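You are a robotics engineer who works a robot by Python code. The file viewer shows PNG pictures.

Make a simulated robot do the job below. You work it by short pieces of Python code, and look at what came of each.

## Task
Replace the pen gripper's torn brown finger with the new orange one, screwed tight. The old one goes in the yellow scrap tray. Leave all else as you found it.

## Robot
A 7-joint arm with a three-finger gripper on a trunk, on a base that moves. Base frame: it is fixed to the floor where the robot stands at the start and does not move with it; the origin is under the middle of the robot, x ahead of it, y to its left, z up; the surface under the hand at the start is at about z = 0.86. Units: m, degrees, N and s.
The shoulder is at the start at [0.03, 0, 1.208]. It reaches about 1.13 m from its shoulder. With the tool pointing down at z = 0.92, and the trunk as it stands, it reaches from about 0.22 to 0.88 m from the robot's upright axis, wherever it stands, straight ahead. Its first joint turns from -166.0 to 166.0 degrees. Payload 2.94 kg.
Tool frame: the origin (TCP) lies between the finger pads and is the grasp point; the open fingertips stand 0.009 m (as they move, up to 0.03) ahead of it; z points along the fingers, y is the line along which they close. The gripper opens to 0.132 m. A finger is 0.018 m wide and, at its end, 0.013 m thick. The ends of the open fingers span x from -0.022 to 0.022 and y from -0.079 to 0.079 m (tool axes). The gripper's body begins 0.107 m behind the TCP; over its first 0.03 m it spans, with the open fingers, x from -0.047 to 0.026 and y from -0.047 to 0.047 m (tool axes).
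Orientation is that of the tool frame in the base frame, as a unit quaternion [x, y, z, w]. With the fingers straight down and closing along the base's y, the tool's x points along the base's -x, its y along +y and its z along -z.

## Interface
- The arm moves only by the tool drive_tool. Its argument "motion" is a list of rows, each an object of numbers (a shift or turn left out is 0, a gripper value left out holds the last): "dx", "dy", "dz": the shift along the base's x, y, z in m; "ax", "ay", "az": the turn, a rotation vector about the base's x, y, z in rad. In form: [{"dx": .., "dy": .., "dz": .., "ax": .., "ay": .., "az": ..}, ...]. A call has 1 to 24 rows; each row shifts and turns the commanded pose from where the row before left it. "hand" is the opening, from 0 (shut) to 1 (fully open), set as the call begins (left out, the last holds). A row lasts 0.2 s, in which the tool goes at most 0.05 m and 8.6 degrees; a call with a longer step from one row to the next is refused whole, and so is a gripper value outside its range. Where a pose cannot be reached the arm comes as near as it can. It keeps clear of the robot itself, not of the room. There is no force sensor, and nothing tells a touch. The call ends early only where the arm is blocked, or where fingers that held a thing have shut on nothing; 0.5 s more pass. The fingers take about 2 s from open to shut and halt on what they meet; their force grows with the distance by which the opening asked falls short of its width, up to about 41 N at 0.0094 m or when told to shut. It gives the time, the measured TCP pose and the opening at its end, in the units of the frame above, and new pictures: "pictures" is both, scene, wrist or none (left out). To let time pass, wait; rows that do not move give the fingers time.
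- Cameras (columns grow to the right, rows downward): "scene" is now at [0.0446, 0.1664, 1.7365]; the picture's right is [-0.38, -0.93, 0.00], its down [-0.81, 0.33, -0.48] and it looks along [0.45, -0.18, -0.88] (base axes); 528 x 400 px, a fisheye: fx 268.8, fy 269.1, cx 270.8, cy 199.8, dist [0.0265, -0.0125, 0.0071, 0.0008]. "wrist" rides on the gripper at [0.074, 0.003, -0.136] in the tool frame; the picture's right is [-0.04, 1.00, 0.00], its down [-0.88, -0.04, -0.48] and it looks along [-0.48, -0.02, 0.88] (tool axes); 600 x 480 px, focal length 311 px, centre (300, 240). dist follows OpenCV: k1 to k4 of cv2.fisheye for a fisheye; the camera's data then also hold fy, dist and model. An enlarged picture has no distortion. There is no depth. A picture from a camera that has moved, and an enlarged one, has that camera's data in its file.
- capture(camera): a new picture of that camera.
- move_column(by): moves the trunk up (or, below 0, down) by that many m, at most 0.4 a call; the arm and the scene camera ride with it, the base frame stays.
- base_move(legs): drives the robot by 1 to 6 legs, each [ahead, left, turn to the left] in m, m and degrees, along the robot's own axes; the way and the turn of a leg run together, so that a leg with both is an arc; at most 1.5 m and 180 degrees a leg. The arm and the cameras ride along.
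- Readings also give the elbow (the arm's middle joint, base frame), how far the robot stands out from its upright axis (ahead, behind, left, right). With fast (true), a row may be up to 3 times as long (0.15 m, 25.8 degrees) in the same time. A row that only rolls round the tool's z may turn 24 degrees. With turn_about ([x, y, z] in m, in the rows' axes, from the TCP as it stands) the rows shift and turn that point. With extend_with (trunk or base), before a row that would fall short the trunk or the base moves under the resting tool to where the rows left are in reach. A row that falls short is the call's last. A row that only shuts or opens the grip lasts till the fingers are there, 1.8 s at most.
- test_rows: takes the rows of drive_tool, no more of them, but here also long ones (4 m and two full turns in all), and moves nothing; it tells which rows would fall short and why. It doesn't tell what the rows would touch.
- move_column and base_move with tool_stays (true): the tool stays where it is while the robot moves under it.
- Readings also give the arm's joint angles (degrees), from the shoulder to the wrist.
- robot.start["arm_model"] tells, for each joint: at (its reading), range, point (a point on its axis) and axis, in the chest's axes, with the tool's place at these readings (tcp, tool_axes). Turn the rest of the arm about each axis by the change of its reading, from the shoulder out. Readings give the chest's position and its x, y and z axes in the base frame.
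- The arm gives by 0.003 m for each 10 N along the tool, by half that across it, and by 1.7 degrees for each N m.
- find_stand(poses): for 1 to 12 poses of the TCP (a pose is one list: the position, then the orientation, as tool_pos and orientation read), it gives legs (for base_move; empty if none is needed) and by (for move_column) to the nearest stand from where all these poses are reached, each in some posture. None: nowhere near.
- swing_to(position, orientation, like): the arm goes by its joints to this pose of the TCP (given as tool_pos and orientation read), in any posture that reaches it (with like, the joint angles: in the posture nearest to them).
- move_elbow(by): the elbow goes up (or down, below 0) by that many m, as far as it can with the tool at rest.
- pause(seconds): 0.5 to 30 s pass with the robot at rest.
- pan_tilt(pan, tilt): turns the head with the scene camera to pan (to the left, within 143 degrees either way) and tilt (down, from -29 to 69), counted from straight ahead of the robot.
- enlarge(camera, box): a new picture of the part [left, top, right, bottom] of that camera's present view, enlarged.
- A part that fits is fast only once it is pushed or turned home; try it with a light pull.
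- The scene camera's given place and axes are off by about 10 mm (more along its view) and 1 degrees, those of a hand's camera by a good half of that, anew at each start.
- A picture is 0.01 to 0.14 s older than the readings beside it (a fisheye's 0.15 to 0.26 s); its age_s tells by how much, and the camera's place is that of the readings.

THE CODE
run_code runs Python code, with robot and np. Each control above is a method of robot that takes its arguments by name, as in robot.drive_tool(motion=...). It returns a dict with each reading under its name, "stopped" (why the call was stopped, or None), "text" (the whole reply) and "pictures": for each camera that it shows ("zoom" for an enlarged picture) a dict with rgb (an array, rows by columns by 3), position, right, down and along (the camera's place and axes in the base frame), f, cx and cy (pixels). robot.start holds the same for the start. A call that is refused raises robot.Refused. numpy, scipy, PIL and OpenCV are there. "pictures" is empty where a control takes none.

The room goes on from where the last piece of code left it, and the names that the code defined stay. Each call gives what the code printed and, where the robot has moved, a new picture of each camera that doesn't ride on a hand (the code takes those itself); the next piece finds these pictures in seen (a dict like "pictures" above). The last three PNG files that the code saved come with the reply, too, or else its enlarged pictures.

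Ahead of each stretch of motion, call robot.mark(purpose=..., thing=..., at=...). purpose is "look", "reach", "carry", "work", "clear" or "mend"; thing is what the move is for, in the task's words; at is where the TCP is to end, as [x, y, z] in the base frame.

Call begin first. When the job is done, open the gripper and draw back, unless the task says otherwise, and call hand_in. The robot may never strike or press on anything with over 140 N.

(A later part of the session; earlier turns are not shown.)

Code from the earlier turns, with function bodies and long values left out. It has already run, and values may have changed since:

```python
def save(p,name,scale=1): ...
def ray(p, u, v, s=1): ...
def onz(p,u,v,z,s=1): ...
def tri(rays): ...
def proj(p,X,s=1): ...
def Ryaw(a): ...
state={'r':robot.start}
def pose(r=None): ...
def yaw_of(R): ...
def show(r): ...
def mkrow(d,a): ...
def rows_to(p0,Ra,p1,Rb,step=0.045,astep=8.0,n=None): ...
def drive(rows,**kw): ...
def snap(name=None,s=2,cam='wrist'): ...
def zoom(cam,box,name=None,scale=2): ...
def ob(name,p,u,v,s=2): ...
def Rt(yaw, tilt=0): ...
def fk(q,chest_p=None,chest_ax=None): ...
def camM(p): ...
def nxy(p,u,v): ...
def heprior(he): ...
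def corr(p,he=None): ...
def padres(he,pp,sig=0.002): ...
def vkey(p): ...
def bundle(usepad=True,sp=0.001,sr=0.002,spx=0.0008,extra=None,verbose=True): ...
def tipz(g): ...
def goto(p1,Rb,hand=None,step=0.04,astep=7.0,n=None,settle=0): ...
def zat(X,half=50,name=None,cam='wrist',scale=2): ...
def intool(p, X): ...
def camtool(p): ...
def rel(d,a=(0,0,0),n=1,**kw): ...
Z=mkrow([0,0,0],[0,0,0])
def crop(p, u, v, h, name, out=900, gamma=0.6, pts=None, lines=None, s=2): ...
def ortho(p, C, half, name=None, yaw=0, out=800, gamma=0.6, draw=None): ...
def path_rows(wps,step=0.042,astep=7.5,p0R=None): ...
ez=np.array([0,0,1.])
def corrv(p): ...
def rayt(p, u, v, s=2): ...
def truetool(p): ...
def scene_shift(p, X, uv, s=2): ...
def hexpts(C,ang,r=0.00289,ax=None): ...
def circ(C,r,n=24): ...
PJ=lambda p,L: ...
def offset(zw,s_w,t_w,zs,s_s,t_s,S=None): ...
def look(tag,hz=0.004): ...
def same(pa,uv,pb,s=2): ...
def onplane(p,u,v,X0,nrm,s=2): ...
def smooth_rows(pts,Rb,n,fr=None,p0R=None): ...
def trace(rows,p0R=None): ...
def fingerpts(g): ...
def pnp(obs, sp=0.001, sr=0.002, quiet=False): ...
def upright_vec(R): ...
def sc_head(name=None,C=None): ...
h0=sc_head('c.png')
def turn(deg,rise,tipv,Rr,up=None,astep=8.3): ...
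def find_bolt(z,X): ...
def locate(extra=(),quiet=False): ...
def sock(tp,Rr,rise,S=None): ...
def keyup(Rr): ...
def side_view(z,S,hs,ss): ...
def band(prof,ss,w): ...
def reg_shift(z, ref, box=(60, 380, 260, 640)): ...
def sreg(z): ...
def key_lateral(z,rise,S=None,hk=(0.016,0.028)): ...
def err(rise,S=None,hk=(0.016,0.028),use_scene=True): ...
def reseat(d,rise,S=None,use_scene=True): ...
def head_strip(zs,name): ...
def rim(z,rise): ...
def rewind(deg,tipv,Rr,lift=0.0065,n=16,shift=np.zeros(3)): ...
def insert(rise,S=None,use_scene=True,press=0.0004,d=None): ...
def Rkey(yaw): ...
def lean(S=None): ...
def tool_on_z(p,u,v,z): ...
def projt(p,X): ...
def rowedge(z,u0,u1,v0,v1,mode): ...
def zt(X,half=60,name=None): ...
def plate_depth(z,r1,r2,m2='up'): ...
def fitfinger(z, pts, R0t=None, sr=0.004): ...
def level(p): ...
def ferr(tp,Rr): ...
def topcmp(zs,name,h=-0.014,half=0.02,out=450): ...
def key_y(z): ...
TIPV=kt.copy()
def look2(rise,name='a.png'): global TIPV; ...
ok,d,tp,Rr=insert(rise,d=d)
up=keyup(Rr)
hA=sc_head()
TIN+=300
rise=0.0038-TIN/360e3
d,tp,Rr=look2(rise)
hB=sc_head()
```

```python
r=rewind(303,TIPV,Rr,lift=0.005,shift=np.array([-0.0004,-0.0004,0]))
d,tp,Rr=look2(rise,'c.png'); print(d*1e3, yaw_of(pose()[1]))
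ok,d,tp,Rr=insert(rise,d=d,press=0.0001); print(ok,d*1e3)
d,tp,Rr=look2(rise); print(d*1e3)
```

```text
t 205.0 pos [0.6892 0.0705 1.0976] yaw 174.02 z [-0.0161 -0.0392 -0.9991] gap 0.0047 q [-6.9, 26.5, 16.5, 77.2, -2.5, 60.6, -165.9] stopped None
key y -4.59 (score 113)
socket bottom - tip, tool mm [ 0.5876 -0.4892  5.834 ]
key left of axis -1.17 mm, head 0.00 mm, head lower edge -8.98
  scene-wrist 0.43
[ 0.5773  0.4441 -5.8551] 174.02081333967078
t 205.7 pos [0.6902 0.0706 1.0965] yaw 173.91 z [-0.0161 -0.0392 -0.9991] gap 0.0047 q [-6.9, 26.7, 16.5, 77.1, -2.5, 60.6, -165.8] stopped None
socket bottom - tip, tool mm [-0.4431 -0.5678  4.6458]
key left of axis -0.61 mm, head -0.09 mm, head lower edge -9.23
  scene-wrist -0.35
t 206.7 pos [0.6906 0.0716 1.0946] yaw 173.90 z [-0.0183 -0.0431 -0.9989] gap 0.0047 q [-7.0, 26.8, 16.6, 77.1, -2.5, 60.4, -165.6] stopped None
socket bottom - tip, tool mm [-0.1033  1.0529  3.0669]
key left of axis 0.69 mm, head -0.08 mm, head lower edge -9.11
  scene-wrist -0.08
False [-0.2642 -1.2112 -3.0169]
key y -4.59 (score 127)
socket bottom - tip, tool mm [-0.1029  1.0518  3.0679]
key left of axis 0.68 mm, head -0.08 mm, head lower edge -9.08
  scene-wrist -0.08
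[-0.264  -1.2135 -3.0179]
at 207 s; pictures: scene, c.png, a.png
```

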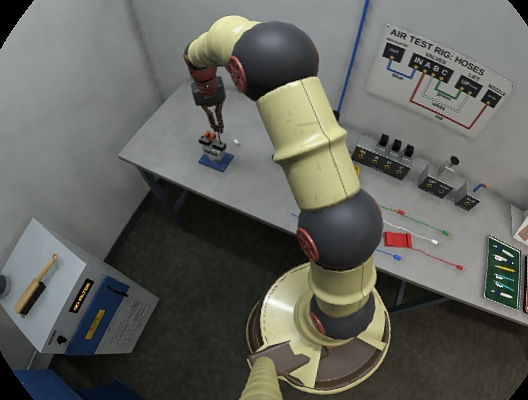

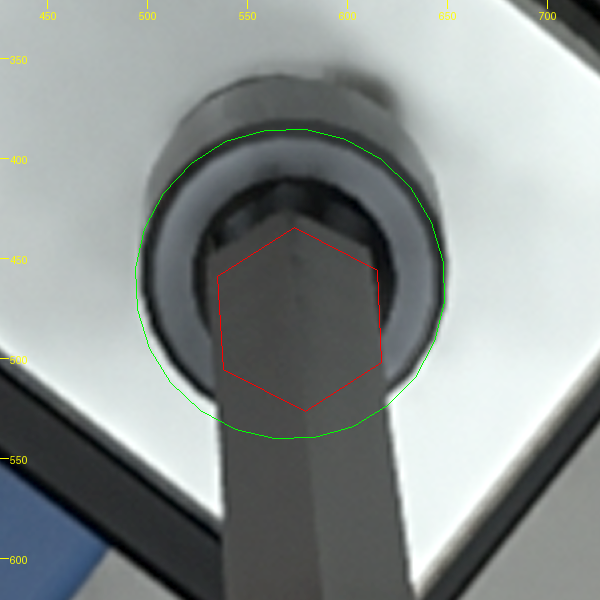

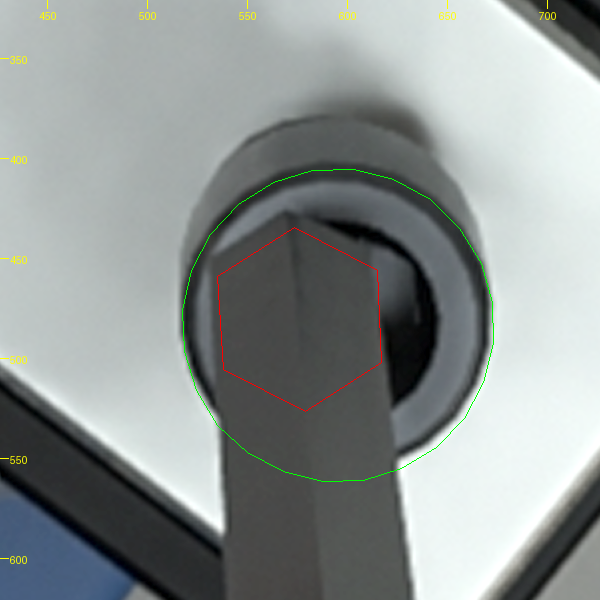

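```python
TIPV=np.array([0.0150,-0.0047,0.1104])
d,tp,Rr=err(rise); print(d*1e3)
drive([mkrow(0.0035*ez,[0,0,0]),mkrow([0.75*d[0],0.75*d[1],0],[0,0,0]),Z])
d,tp,Rr=look2(rise); print(d*1e3)
```

```text
socket bottom - tip, tool mm [-0.6434  1.1603  3.0699]
key left of axis 0.69 mm, head -0.08 mm, head lower edge -9.05
  scene-wrist 0.03
[-0.8056 -1.1967 -3.01  ]
t 207.5 pos [0.6885 0.0707 1.0968] yaw 173.91 z [-0.0122 -0.0414 -0.9991] gap 0.0047 q [-6.9, 26.6, 16.6, 77.2, -2.5, 60.4, -165.8] stopped None
key y -4.69 (score 117)
socket bottom - tip, tool mm [ 0.0699 -0.5364  4.7734]
key left of axis -0.61 mm, head -0.10 mm, head lower edge -9.26
  scene-wrist -0.32
[ 0.0381  0.1403 -4.792 ]
at 207 s; pictures: scene, a.png
```

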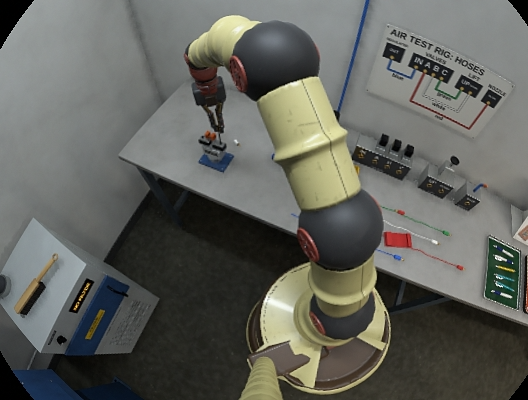

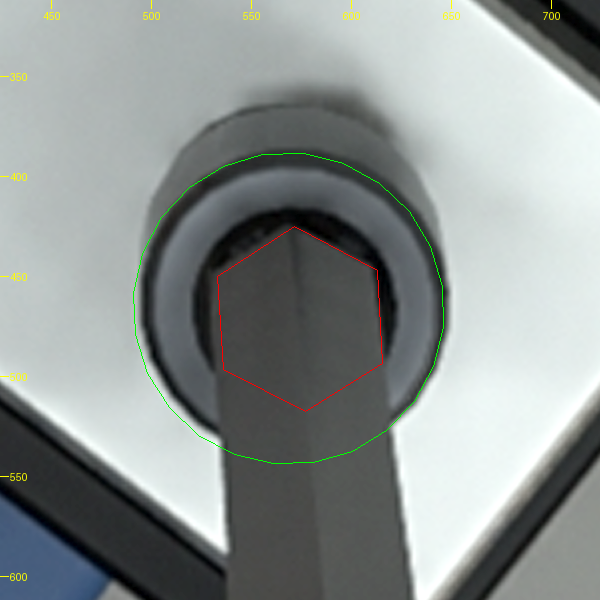

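```python
drive([mkrow(-0.001*ez,[0,0,0]),mkrow(-0.0015*ez,[0,0,0]),mkrow(-0.002*ez,[0,0,0])])
d,tp,Rr=look2(rise,'c.png'); print(d*1e3)
if d[2]>-0.0018 and np.hypot(*d[:2])<0.0009:
    up=keyup(Rr)
    r=turn(-303,-0.001,TIPV,Rr,up=up); TIN+=300
    rise=0.0038-TIN/360e3
    d,tp,Rr=look2(rise); print(d*1e3); hC=sc_head(); print('rim',rim(hC,rise)); keyup(Rr)
    head_strip([h0,hA,hB,hC],'b.png')
```

```text
t 208.3 pos [0.6891 0.0711 1.0911] yaw 173.91 z [-0.016  -0.0372 -0.9992] gap 0.0047 q [-6.8, 26.9, 16.8, 77.2, -2.4, 60.1, -165.9] stopped None
key y -4.99 (score 143)
socket bottom - tip, tool mm [-0.0127 -0.58   -0.5917]
key left of axis -0.62 mm, head -0.08 mm, head lower edge -8.87
  scene-wrist -0.56
[0.0194 0.2658 0.5693]
key lean deg [-0.9186  0.2286  0.    ]
t 213.5 pos [0.7163 0.0645 1.091 ] yaw -14.38 z [ 0.0243  0.0493 -0.9985] gap 0.0047 q [-4.2, 28.3, 17.0, 74.4, 3.3, 58.5, 17.0] stopped None
t 216.6 pos [0.6933 0.0603 1.092 ] yaw -129.21 z [ 0.0338 -0.0525 -0.998 ] gap 0.0047 q [-6.3, 24.5, 18.9, 78.1, -3.8, 56.5, 137.5] stopped None
key y -4.89 (score 160)
socket bottom - tip, tool mm [ 0.2829 -0.4777  0.9149]
key left of axis -0.31 mm, head -0.07 mm, head lower edge -9.69
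  scene-wrist -0.72
[-0.2066  0.0479 -0.9459]
rim -2.9966748089568016
key lean deg [0.3134 0.1712 0.    ]
at 217 s; pictures: scene, c.png, a.png, b.png
```

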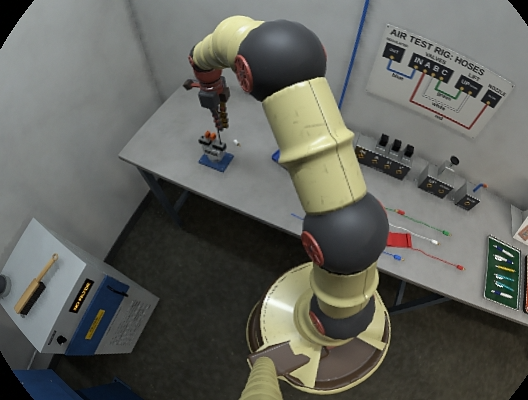

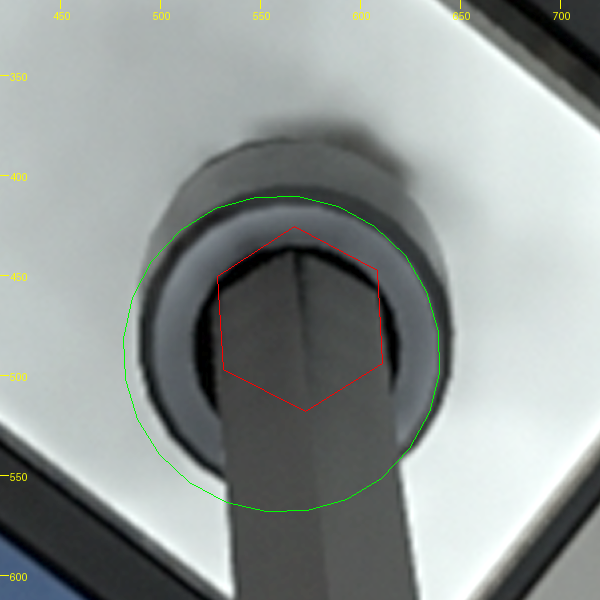

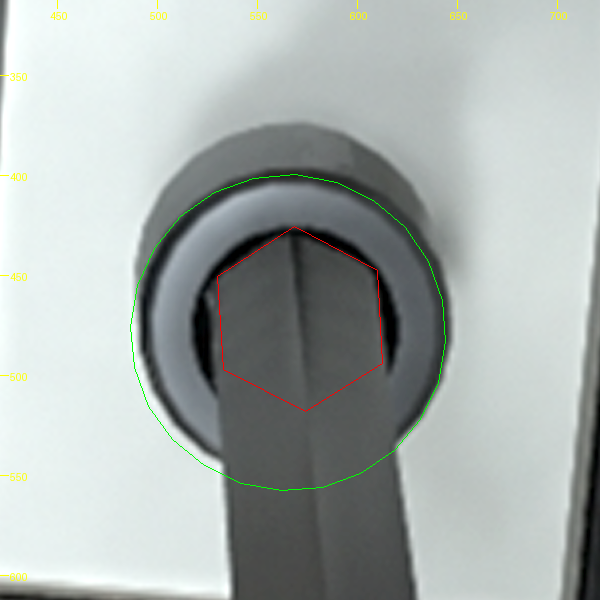

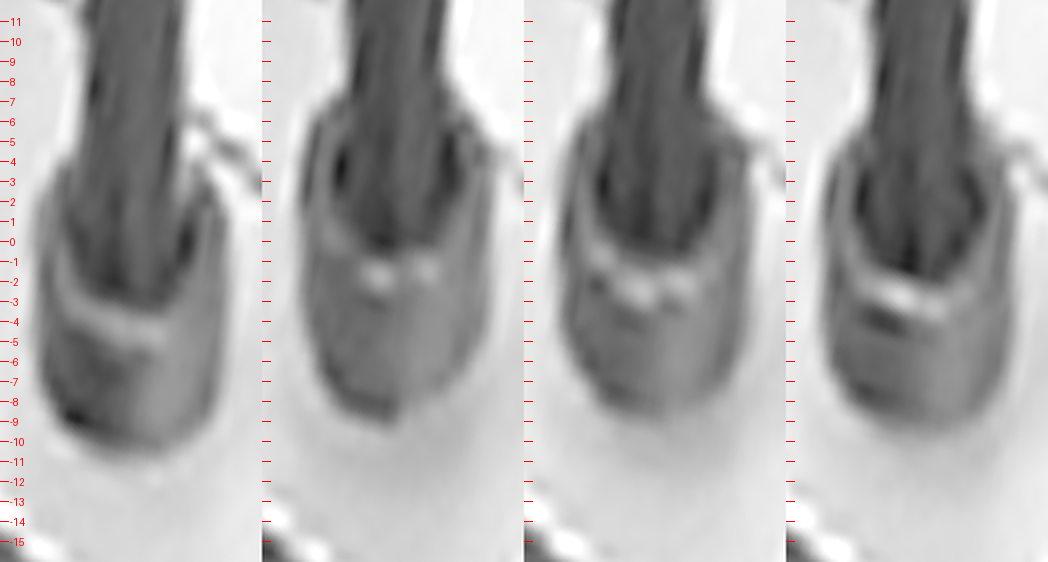

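```python
r=rewind(303,TIPV,Rr,lift=0.005)
d,tp,Rr=look2(rise); print(d*1e3, yaw_of(pose()[1]))
```

```text
t 221.3 pos [0.6899 0.0719 1.0973] yaw 173.78 z [-0.0192 -0.059  -0.9981] gap 0.0047 q [-7.4, 27.8, 14.6, 78.1, -3.6, 60.8, -164.7] stopped None
key y -5.49 (score 122)
socket bottom - tip, tool mm [-0.0242 -0.179   5.1708]
key left of axis -0.01 mm, head -0.04 mm, head lower edge -9.50
  scene-wrist -0.40
[-0.1215 -0.3587 -5.1716] 173.78351800840298
at 221 s; pictures: scene, a.png
```

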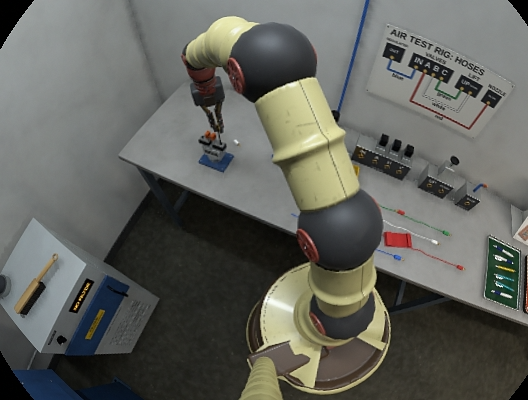

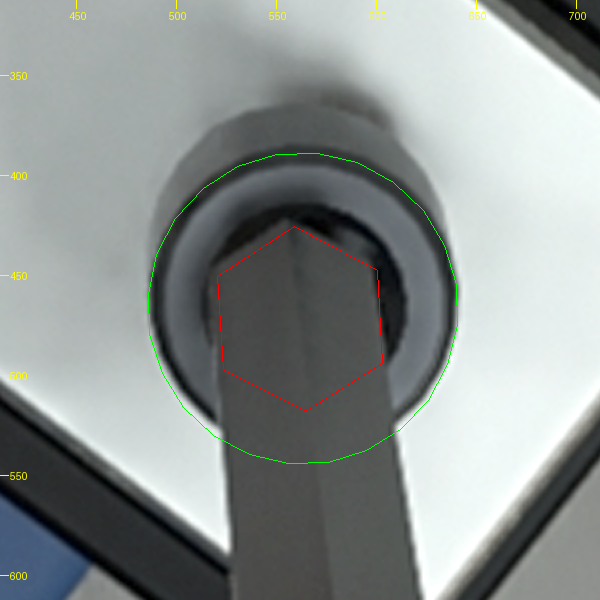

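```python
drive([mkrow([-0.0002,-0.0004,-0.0005],[0,0,0]),mkrow(-0.001*ez,[0,0,0]),mkrow(-0.0013*ez,[0,0,0]),mkrow(-0.002*ez,[0,0,0])])
d,tp,Rr=look2(rise,'c.png'); print(d*1e3)
if d[2]>-0.0018 and np.hypot(*d[:2])<0.0009:
    keyup(Rr)
    r=turn(-303,-0.001,TIPV,Rr); TIN+=300
    rise=0.0038-TIN/360e3
    d,tp,Rr=look2(rise); print(d*1e3); hD=sc_head(); print('rim',rim(hD,rise)); keyup(Rr)
    head_strip([h0,hB,hC,hD],'b.png')
```

```text
t 222.5 pos [0.6901 0.0701 1.0943] yaw 173.79 z [-0.0172 -0.0591 -0.9981] gap 0.0047 q [-7.3, 28.0, 14.7, 78.0, -3.6, 60.5, -164.6] stopped None
key y -5.49 (score 147)
socket bottom - tip, tool mm [-1.0339 -1.0894  2.7933]
key left of axis -1.10 mm, head -0.03 mm, head lower edge -9.42
  scene-wrist -0.34
[-0.9763  0.8256 -2.8449]
at 222 s; pictures: scene, c.png
```

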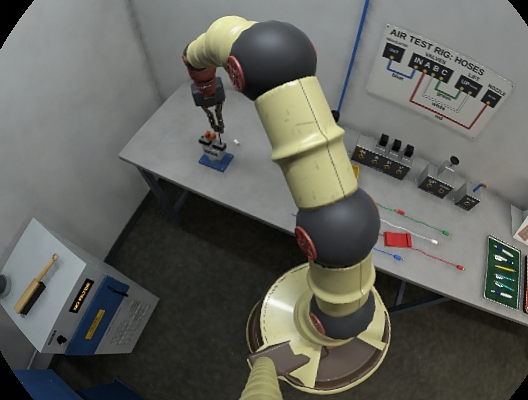

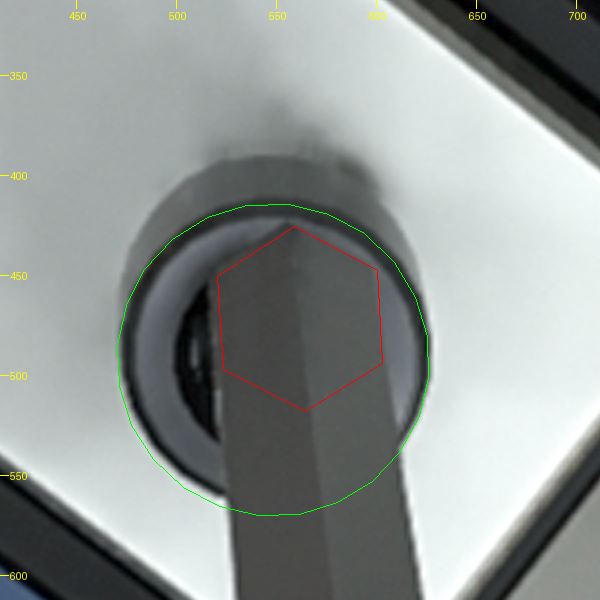

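```python
drive([mkrow(0.003*ez,[0,0,0]),mkrow([0.75*d[0],0.7*d[1],0],[0,0,0]),Z])
d,tp,Rr=look2(rise); print(d*1e3)
```

```text
t 223.2 pos [0.6895 0.0721 1.0947] yaw 173.78 z [-0.0212 -0.0589 -0.998 ] gap 0.0047 q [-7.5, 27.9, 14.7, 78.1, -3.6, 60.6, -164.6] stopped None
key y -5.49 (score 135)
socket bottom - tip, tool mm [0.1957 0.2496 2.7427]
key left of axis -0.56 mm, head -0.11 mm, head lower edge -9.46
  scene-wrist 0.37
[ 0.1425 -0.2112 -2.7244]
at 223 s; pictures: scene, a.png
```

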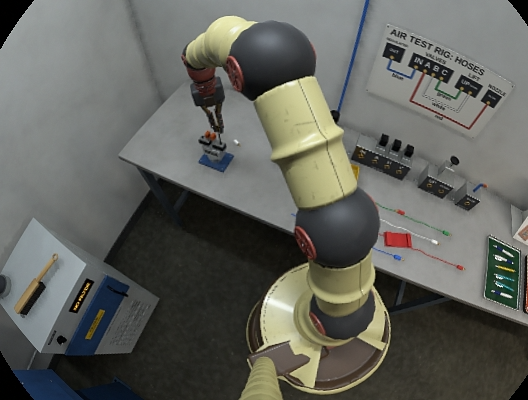

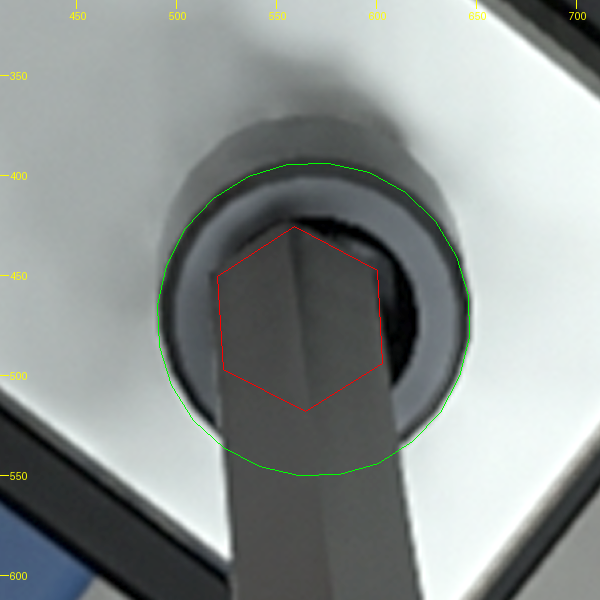

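```python
drive([mkrow([0,-0.0004,-0.0002],[0,0,0]),mkrow([0,-0.0001,-0.0008],[0,0,0]),mkrow(-0.0015*ez,[0,0,0])])
d,tp,Rr=look2(rise); print(d*1e3)
```

```text
t 224.0 pos [0.6886 0.072  1.0927] yaw 173.78 z [-0.0191 -0.057  -0.9982] gap 0.0047 q [-7.4, 27.8, 14.8, 78.3, -3.6, 60.3, -164.6] stopped None
key y -5.59 (score 131)
socket bottom - tip, tool mm [ 0.1874 -0.3531  1.3957]
key left of axis -1.42 mm, head -0.09 mm, head lower edge -9.58
  scene-wrist 0.56
[ 0.2365  0.582  -1.4165]
at 224 s; pictures: scene, a.png
```

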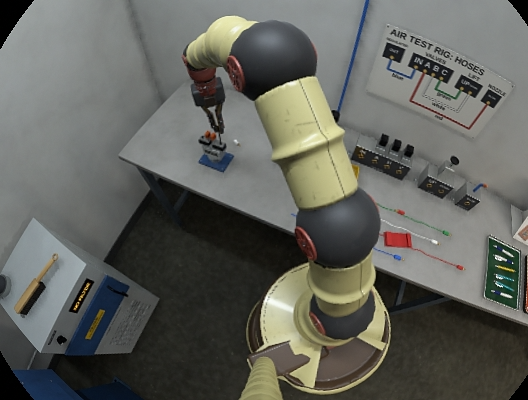

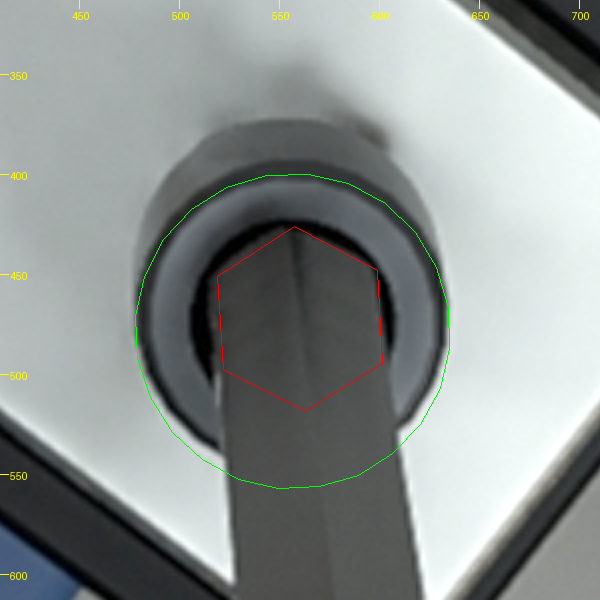

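```python
def turn2(deg,rise_,tipv,Rr,pre=None,astep=8.3):
    n=int(np.ceil(abs(deg)/astep)); rows=list(pre or [])+[mkrow([0,0,rise_/n],[0,0,np.radians(deg)/n]) for i in range(n)]
    R=Rr
    while rows:
        part=rows[:24]; rows=rows[24:]
        r=drive(part,turn_about=R.apply(tipv).tolist())
        R=trace(part,(np.zeros(3),R))[-1][1]
        if r['stopped']: break
    return r
keyup(Rr)
r=turn2(-303,-0.0009,TIPV,Rr,pre=[mkrow(-0.0015*ez,[0,0,0])]); TIN+=300
rise=0.0038-TIN/360e3
d,tp,Rr=look2(rise); print(d*1e3); hD=sc_head(); print('rim',rim(hD,rise)); keyup(Rr)
head_strip([h0,hB,hC,hD],'b.png')
```

```text
key lean deg [-0.0355  0.1167  0.    ]
t 229.2 pos [0.7174 0.0643 1.09  ] yaw -14.72 z [ 0.0154  0.0565 -0.9983] gap 0.0047 q [-4.0, 29.6, 15.2, 74.9, 3.7, 59.0, 16.7] stopped None
t 232.3 pos [0.6938 0.0569 1.0914] yaw -129.04 z [ 0.0403 -0.0428 -0.9983] gap 0.0047 q [-5.9, 25.1, 17.6, 79.3, -3.1, 55.8, 136.5] stopped None
key y -5.89 (score 153)
socket bottom - tip, tool mm [ 0.1961 -0.1008  0.4822]
key left of axis -0.49 mm, head -0.08 mm, head lower edge -10.57
  scene-wrist -0.29
[ 0.044   0.0213 -0.4885]
rim -4.130967498085034
key lean deg [-0.5757 -0.1205 -0.    ]
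at 232 s; pictures: scene, a.png, b.png
```

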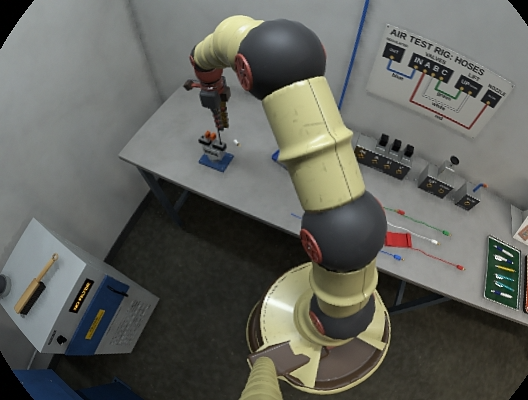

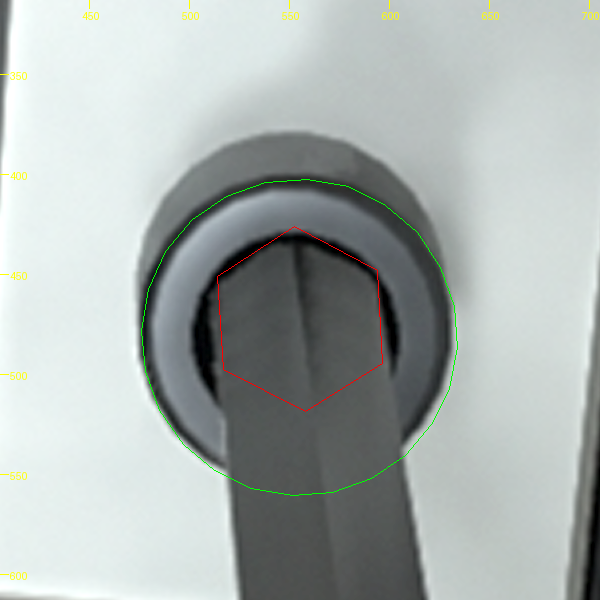

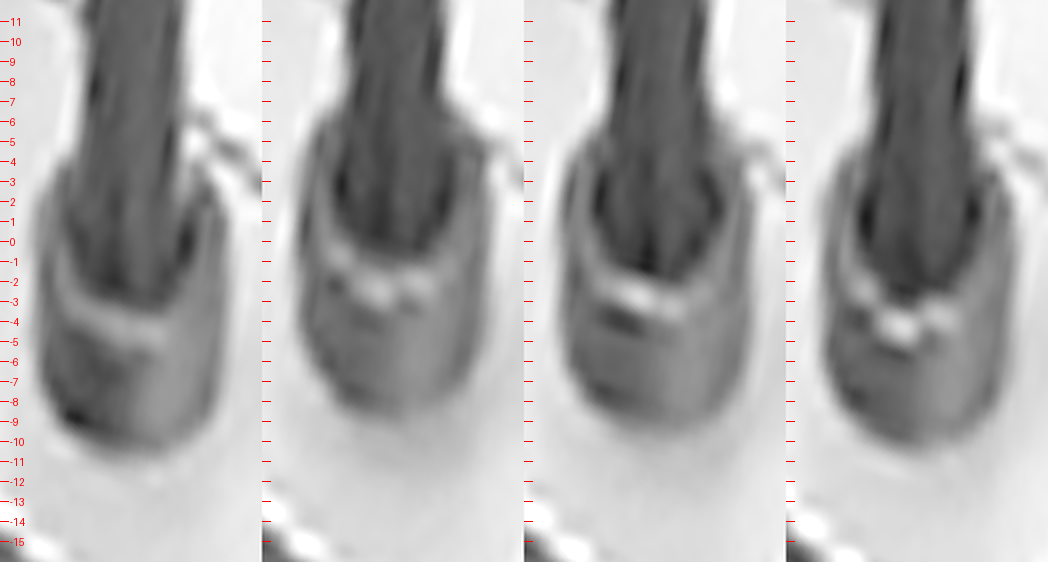

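```python
r=rewind(303,TIPV,Rr,lift=0.005)
d,tp,Rr=look2(rise); print(d*1e3, yaw_of(pose()[1]))
```

```text
t 236.7 pos [0.6886 0.0705 1.0962] yaw 173.78 z [-0.021  -0.0549 -0.9983] gap 0.0047 q [-7.2, 27.2, 15.5, 77.8, -3.2, 60.7, -165.0] stopped None
key y -5.89 (score 102)
socket bottom - tip, tool mm [ 0.5247 -0.5396  4.8643]
key left of axis -0.80 mm, head -0.03 mm, head lower edge -10.42
  scene-wrist -0.00
[ 0.4882  0.2211 -4.8929] 173.78132510828593
at 237 s; pictures: scene, a.png
```

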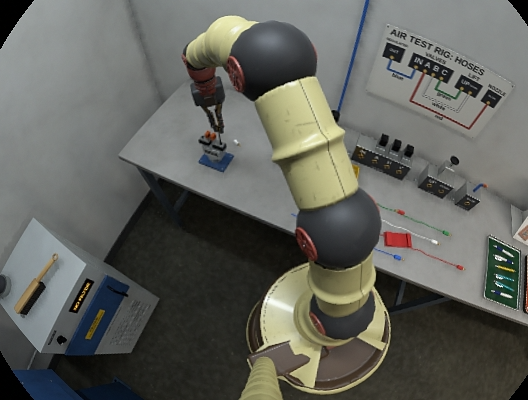

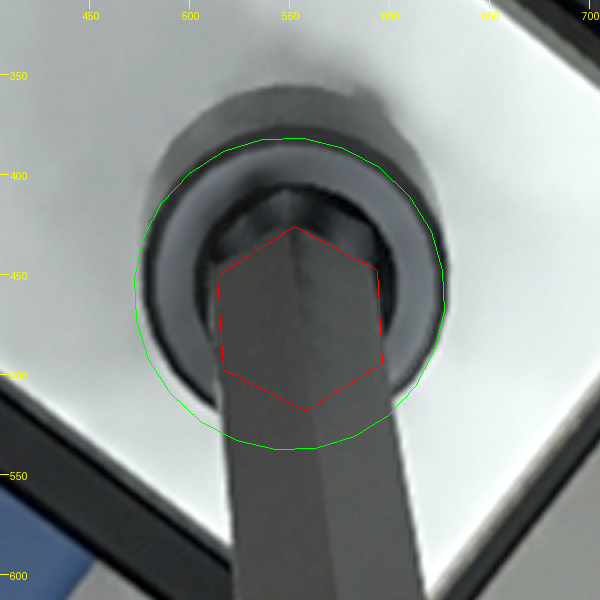

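```python
drive([mkrow([0,0,-0.0007],[0,0,0]),mkrow(-0.001*ez,[0,0,0]),mkrow(-0.0013*ez,[0,0,0]),mkrow(-0.002*ez,[0,0,0])])
d,tp,Rr=look2(rise,'c.png'); print(d*1e3)
YCMD=173.78
if d[2]>-0.0015 and np.hypot(*d[:2])<0.0009:
    keyup(Rr)
    r=turn2(-110,-0.0004,TIPV,Rr); TIN+=107; YCMD-=110
    rise=max(0,0.0038-TIN/360e3)
    d,tp,Rr=look2(rise); print(d*1e3); hE=sc_head(); print('rim',rim(hE,rise)); keyup(Rr)
    head_strip([h0,hC,hD,hE],'b.png'); print('lag',yaw_of(pose()[1])-YCMD)
```

```text
t 237.9 pos [0.6884 0.0712 1.0899] yaw 173.78 z [-0.0191 -0.057  -0.9982] gap 0.0047 q [-7.4, 27.5, 15.7, 77.8, -3.4, 60.2, -164.7] stopped None
key y -4.89 (score 136)
socket bottom - tip, tool mm [ 0.246  -0.4246  0.8316]
key left of axis 0.05 mm, head 0.03 mm, head lower edge -10.30
  scene-wrist -0.90
[ 0.217  -0.1861 -0.8568]
key lean deg [0.2061 0.1638 0.    ]
t 241.2 pos [0.7101 0.0816 1.0917] yaw 64.05 z [-0.0511  0.0364 -0.998 ] gap 0.0047 q [-5.8, 31.3, 14.7, 72.4, 2.6, 63.9, -59.5] stopped None
key y -4.89 (score 154)
socket bottom - tip, tool mm [ 0.1635 -0.1229  0.2788]
key left of axis -0.70 mm, head -0.10 mm, head lower edge -10.56
  scene-wrist 0.28
[ 0.0436 -0.0247 -0.2867]
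rim -4.457571919166137
key lean deg [ 0.2089 -0.5269  0.    ]
lag 0.27305839416820277
at 241 s; pictures: scene, c.png, a.png, b.png
```

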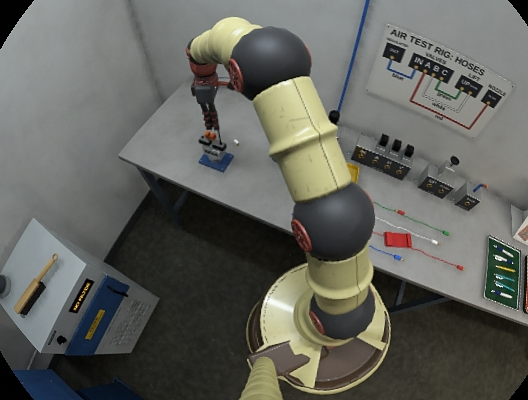

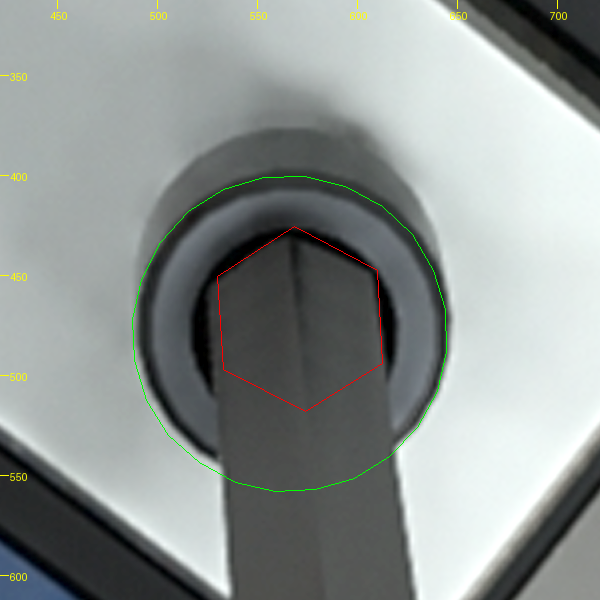

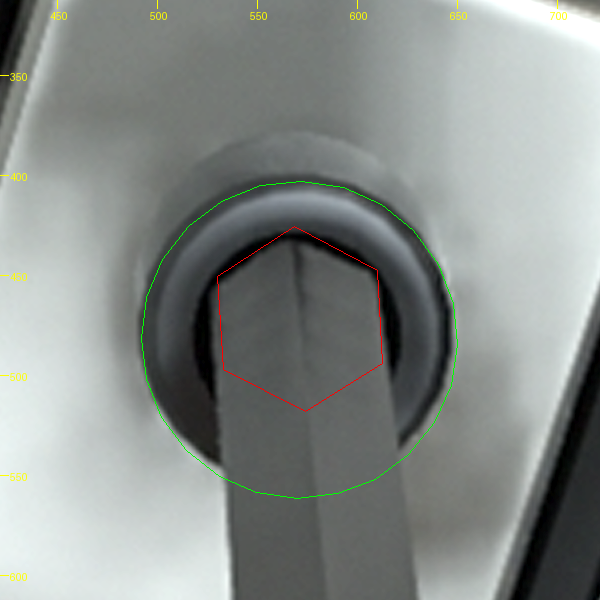

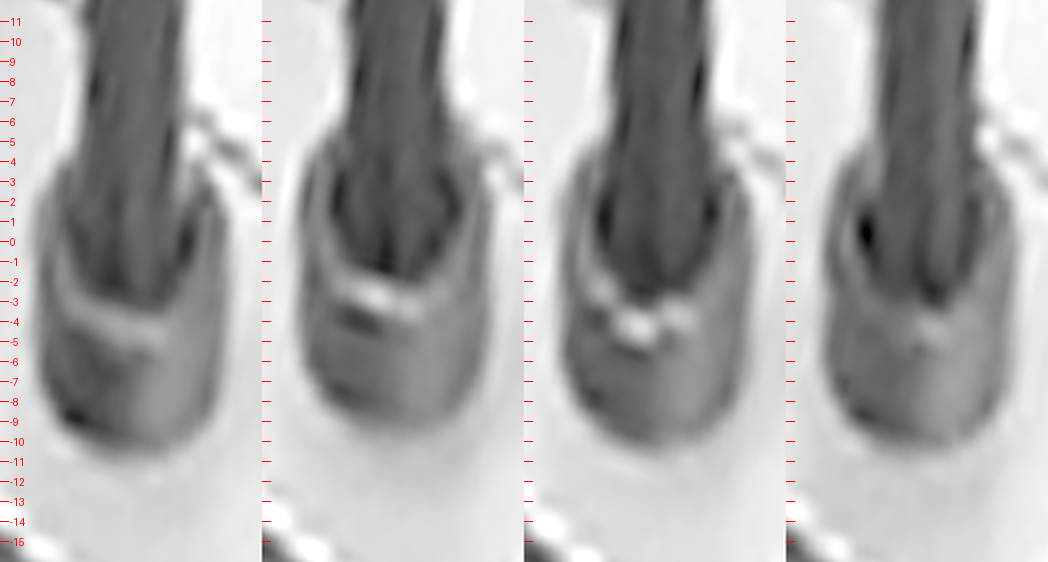

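```python
print([k for k in state['r'].keys()])
z_before=zt(np.array([0.005,0,0.03]),130)
LOG=[]
def step(deg):
    global YCMD,TIN
    R=pose()[1]
    n=int(np.ceil(abs(deg)/6.5))
    r=drive([mkrow([0,0,-abs(deg)/360e3/n],[0,0,np.radians(deg)/n])]*n,turn_about=R.apply(TIPV).tolist())
    YCMD+=deg; TIN-=deg
    lag=yaw_of(pose()[1])-YCMD
    g=[v for k,v in r.items() if 'open' in k or 'gap' in k][0]
    LOG.append((YCMD,lag,g)); print('cmd %.1f lag %.2f gap %s'%(YCMD,lag,g))
    return lag,g,r
for i in range(8):
    lag,g,r=step(-12)
    if lag>0.9 or g>0.00495 or r['stopped']: break
rise=max(0,0.0038-TIN/360e3)
d,tp,Rr=look2(rise); print(d*1e3); hF=sc_head(); print('rim',rim(hF,rise))
head_strip([h0,hD,hE,hF],'b.png')
```

```text
['stopped', 'text', 'time', 'tool_pos', 'orientation', 'finger_gap', 'joint angles', 'elbow', "joints allow a turn about the tool's z of", 'trunk travel left (down, up)', 'robot x, y, heading', 'stands out', 'chest position', 'chest axes', 'head pan, tilt', 'pictures']
t 242.2 pos [0.7125 0.0795 1.0911] yaw 51.83 z [-0.038   0.0416 -0.9984] gap 0.0047 q [-5.5, 31.2, 14.9, 72.5, 3.0, 63.2, -47.9] stopped None
cmd 51.8 lag 0.05 gap 0.0047
t 243.0 pos [0.7139 0.0749 1.0903] yaw 39.63 z [-0.0197  0.0546 -0.9983] gap 0.0047 q [-5.0, 30.3, 15.3, 73.4, 3.7, 61.6, -36.3] stopped None
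cmd 39.8 lag -0.15 gap 0.0047
t 243.7 pos [0.7143 0.0744 1.0914] yaw 27.66 z [-0.0158  0.0558 -0.9983] gap 0.0047 q [-4.8, 30.4, 15.3, 73.2, 3.7, 61.4, -24.7] stopped None
cmd 27.8 lag -0.12 gap 0.0047
t 244.4 pos [0.7155 0.0707 1.0916] yaw 15.85 z [-0.0046  0.0619 -0.9981] gap 0.0047 q [-4.5, 30.1, 15.5, 73.5, 4.0, 60.6, -13.4] stopped None
cmd 15.8 lag 0.07 gap 0.0047
t 245.1 pos [0.7158 0.0688 1.0916] yaw 3.65 z [ 0.0081  0.0583 -0.9983] gap 0.0047 q [-4.3, 29.3, 15.8, 74.3, 3.9, 59.4, -1.3] stopped None
cmd 3.8 lag -0.13 gap 0.0047
t 245.9 pos [0.7149 0.0675 1.0911] yaw -8.17 z [ 0.0214  0.0466 -0.9987] gap 0.0047 q [-4.4, 28.7, 16.1, 75.0, 3.2, 58.3, 10.9] stopped None
cmd -8.2 lag 0.05 gap 0.0047
t 246.7 pos [0.7153 0.0624 1.0914] yaw -20.30 z [ 0.0311  0.0493 -0.9983] gap 0.0047 q [-4.1, 28.3, 16.3, 75.5, 3.2, 57.7, 22.7] stopped None
cmd -20.2 lag -0.08 gap 0.0047
t 247.4 pos [0.7116 0.0609 1.0916] yaw -32.18 z [ 0.0421  0.0378 -0.9984] gap 0.0047 q [-4.2, 27.4, 16.7, 76.5, 2.5, 56.5, 35.0] stopped None
cmd -32.2 lag 0.04 gap 0.0047
key y -3.49 (score 68)
socket bottom - tip, tool mm [-0.2357 -0.1335  1.5106]
key left of axis -0.68 mm, head -0.12 mm, head lower edge -11.13
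  scene-wrist 0.21
[ 0.2031 -0.0513 -1.5125]
rim -4.7448424106657905
at 247 s; pictures: scene, a.png, b.png
```

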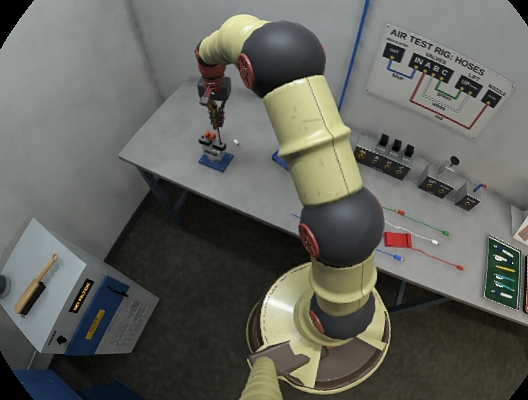

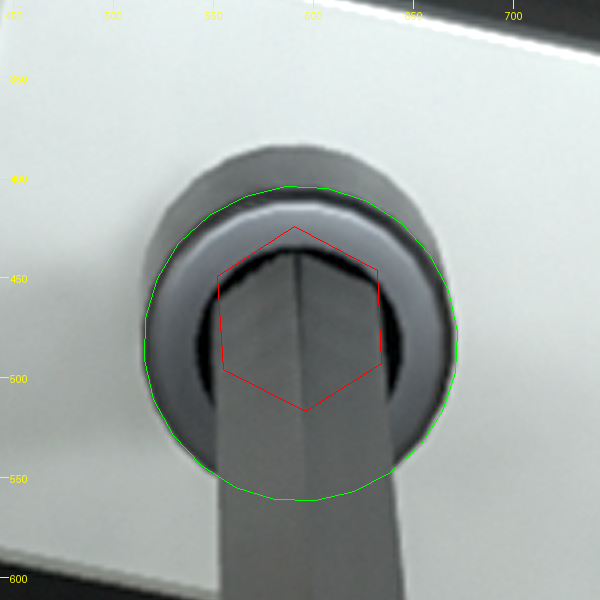

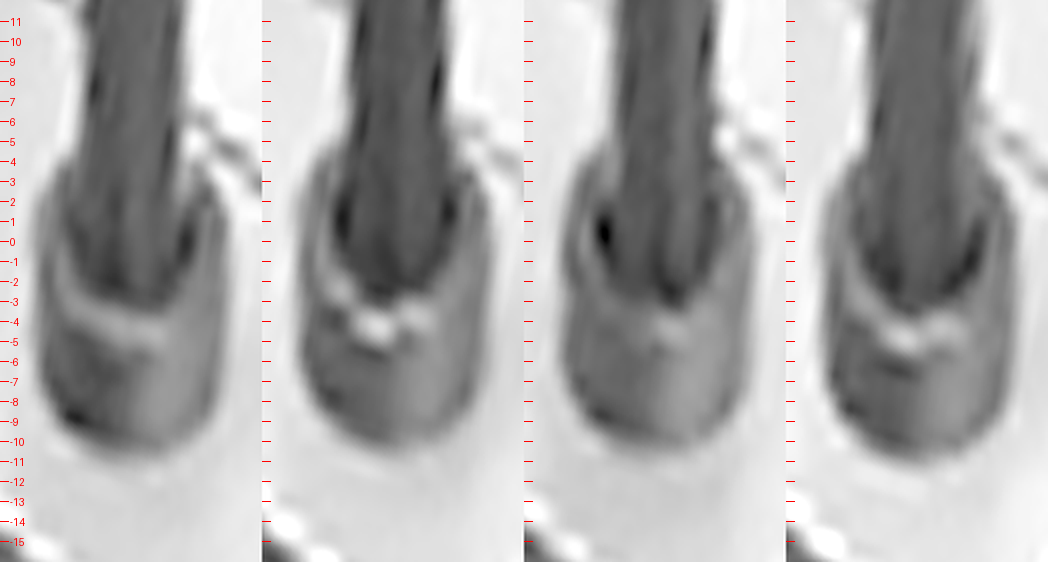

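```python
def step(deg,dz=None,lat=(0,0)):
    global YCMD,TIN
    R=pose()[1]
    n=int(np.ceil(abs(deg)/6.5)); dz=-abs(deg)/360e3 if dz is None else dz
    r=drive([mkrow([lat[0]/n,lat[1]/n,dz/n],[0,0,np.radians(deg)/n])]*n,turn_about=R.apply(TIPV).tolist())
    YCMD+=deg; TIN-=deg
    lag=yaw_of(pose()[1])-YCMD
    g=r['finger_gap']
    LOG.append((YCMD,lag,g)); print('cmd %.1f lag %.2f gap %s'%(YCMD,lag,g))
    return lag,g,r
for i in range(3):
    lag,g,r=step(-10,dz=-0.001 if i==0 else None)
    if lag>0.9 or g>0.00495 or r['stopped']: break
d,tp,Rr=look2(0); print(d*1e3, yaw_of(Rr)); hG=sc_head(); print('rim',rim(hG,0))
head_strip([h0,hE,hF,hG],'b.png')
```

```text
t 248.4 pos [0.7113 0.0578 1.0909] yaw -42.22 z [ 0.0482  0.0307 -0.9984] gap 0.0047 q [-4.2, 27.0, 16.9, 76.9, 1.9, 56.0, 45.4] stopped None
cmd -42.2 lag -0.00 gap 0.0047
t 249.2 pos [0.7095 0.0579 1.0896] yaw -52.29 z [ 0.0535  0.0183 -0.9984] gap 0.0047 q [-4.4, 26.6, 17.2, 77.4, 1.2, 55.5, 56.0] stopped None
cmd -52.2 lag -0.07 gap 0.0047
t 249.9 pos [0.7082 0.0573 1.0913] yaw -62.19 z [ 0.0576  0.0143 -0.9982] gap 0.0047 q [-4.5, 26.0, 17.4, 78.0, 0.7, 54.9, 66.4] stopped None
cmd -62.2 lag 0.03 gap 0.0047
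key y -3.99 (score 64)
socket bottom - tip, tool mm [-0.1239 -0.1651  0.571 ]
key left of axis -0.28 mm, head 0.08 mm, head lower edge -10.93
  scene-wrist 0.03
[-0.0539 -0.1575 -0.578 ] -62.25625941164727
rim -4.343123165073927
at 250 s; pictures: scene, a.png, b.png
```

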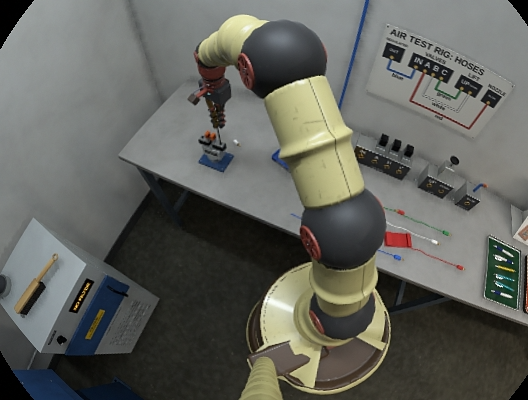

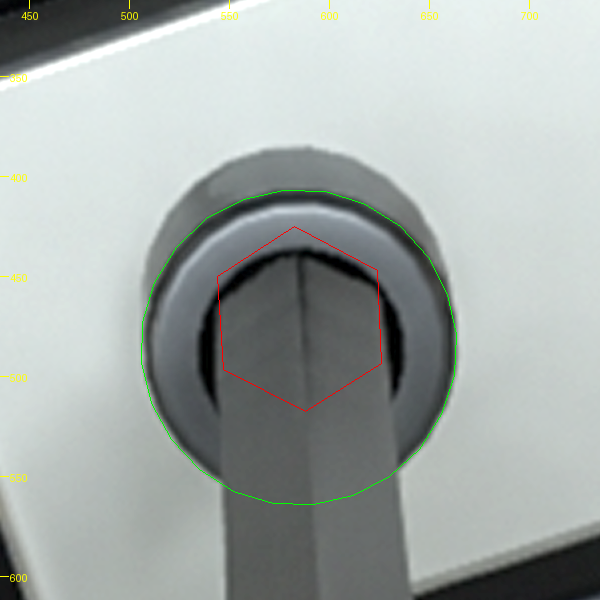

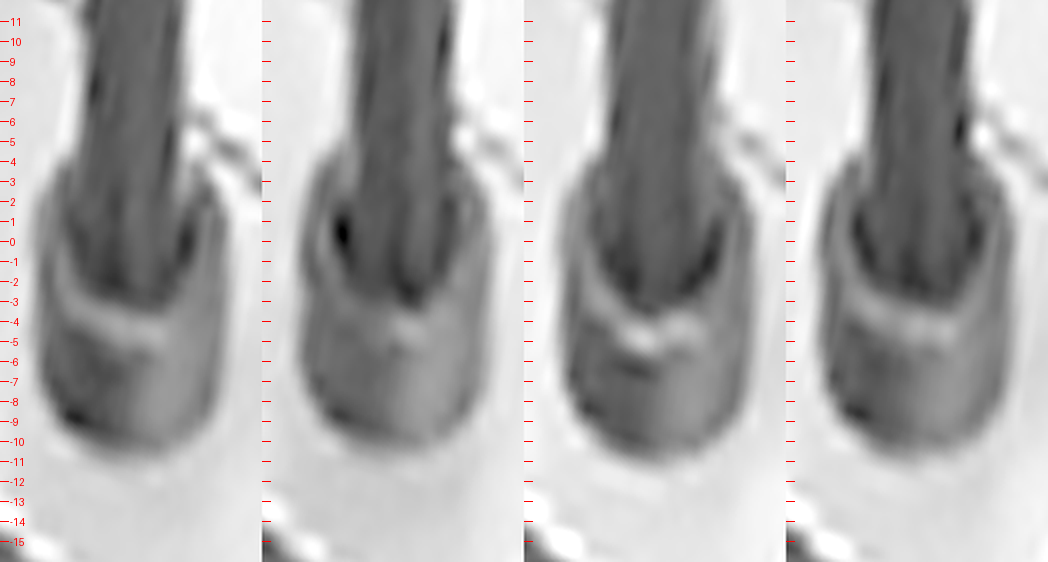

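```python
for i in range(7):
    lag,g,r=step(-11)
    if lag>0.7 or g>0.00495 or r['stopped']: break
d,tp,Rr=look2(0); print(d*1e3, yaw_of(Rr)); hH=sc_head(); print('rim',rim(hH,0))
head_strip([h0,hF,hG,hH],'b.png')
```

```text
t 250.9 pos [0.7046 0.0568 1.09  ] yaw -73.09 z [ 0.0575  0.0071 -0.9983] gap 0.0047 q [-4.6, 25.8, 17.5, 78.2, 0.1, 54.9, 77.7] stopped None
cmd -73.2 lag 0.13 gap 0.0047
t 251.6 pos [0.702  0.0563 1.0908] yaw -83.78 z [ 0.0599 -0.0081 -0.9982] gap 0.0047 q [-5.0, 25.2, 17.8, 78.8, -0.8, 54.4, 89.2] stopped None
cmd -84.2 lag 0.44 gap 0.0047
t 252.2 pos [0.6995 0.0563 1.091 ] yaw -94.31 z [ 0.0574 -0.0149 -0.9982] gap 0.0047 q [-5.1, 24.9, 18.0, 79.1, -1.3, 54.5, 100.2] stopped None
cmd -95.2 lag 0.91 gap 0.0047
key y -3.79 (score 88)
socket bottom - tip, tool mm [-0.3173 -0.1019  0.97  ]
key left of axis -0.12 mm, head 0.02 mm, head lower edge -11.11
  scene-wrist -0.03
[-0.0717 -0.3391 -0.9716] -94.35885007581551
rim -4.51427931093549
at 252 s; pictures: scene, a.png, b.png
```

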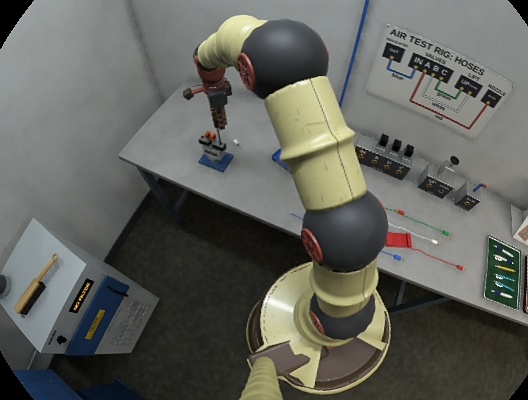

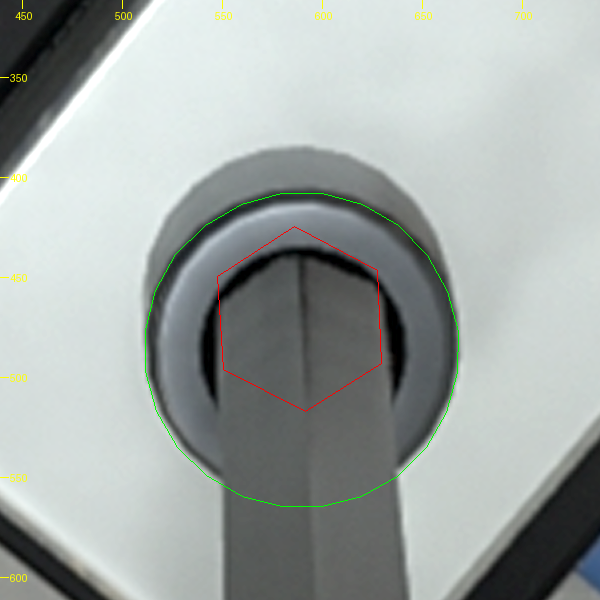

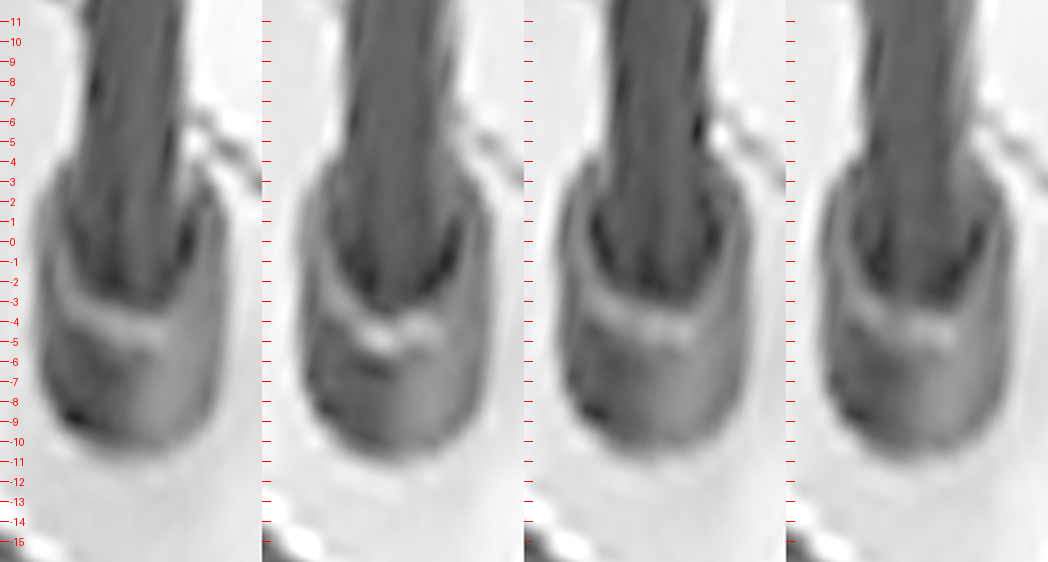

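```python
for i,a in enumerate((-8,-7)):
    lag,g,r=step(a,dz=-0.0004 if i==0 else None)
    if lag>2.0 or g>0.0052 or r['stopped']: break
d,tp,Rr=look2(0); print(d*1e3, yaw_of(Rr)); hI=sc_head(); print('rim',rim(hI,0))
z=zt(np.array([0.005,0,0.03]),130,'b.png')
```

```text
t 252.9 pos [0.696  0.0567 1.0907] yaw -102.29 z [ 0.0557 -0.0245 -0.9981] gap 0.0047 q [-5.6, 24.7, 18.1, 79.3, -2.2, 54.6, 109.1] stopped None
cmd -103.2 lag 0.93 gap 0.0047
t 253.8 pos [0.6958 0.0583 1.0909] yaw -109.18 z [ 0.0504 -0.0329 -0.9982] gap 0.0054 q [-5.8, 26.1, 15.5, 80.8, -2.7, 54.8, 116.5] stopped None
cmd -110.2 lag 1.04 gap 0.0054
key y -3.19 (score 119)
socket bottom - tip, tool mm [-0.154  -0.0485  0.7533]
key left of axis 0.03 mm, head 0.11 mm, head lower edge -11.01
  scene-wrist -0.27
[-0.0777 -0.3148 -0.7525] -109.18460485634635
rim -4.560895079907845
at 254 s; pictures: scene, a.png, b.png
```

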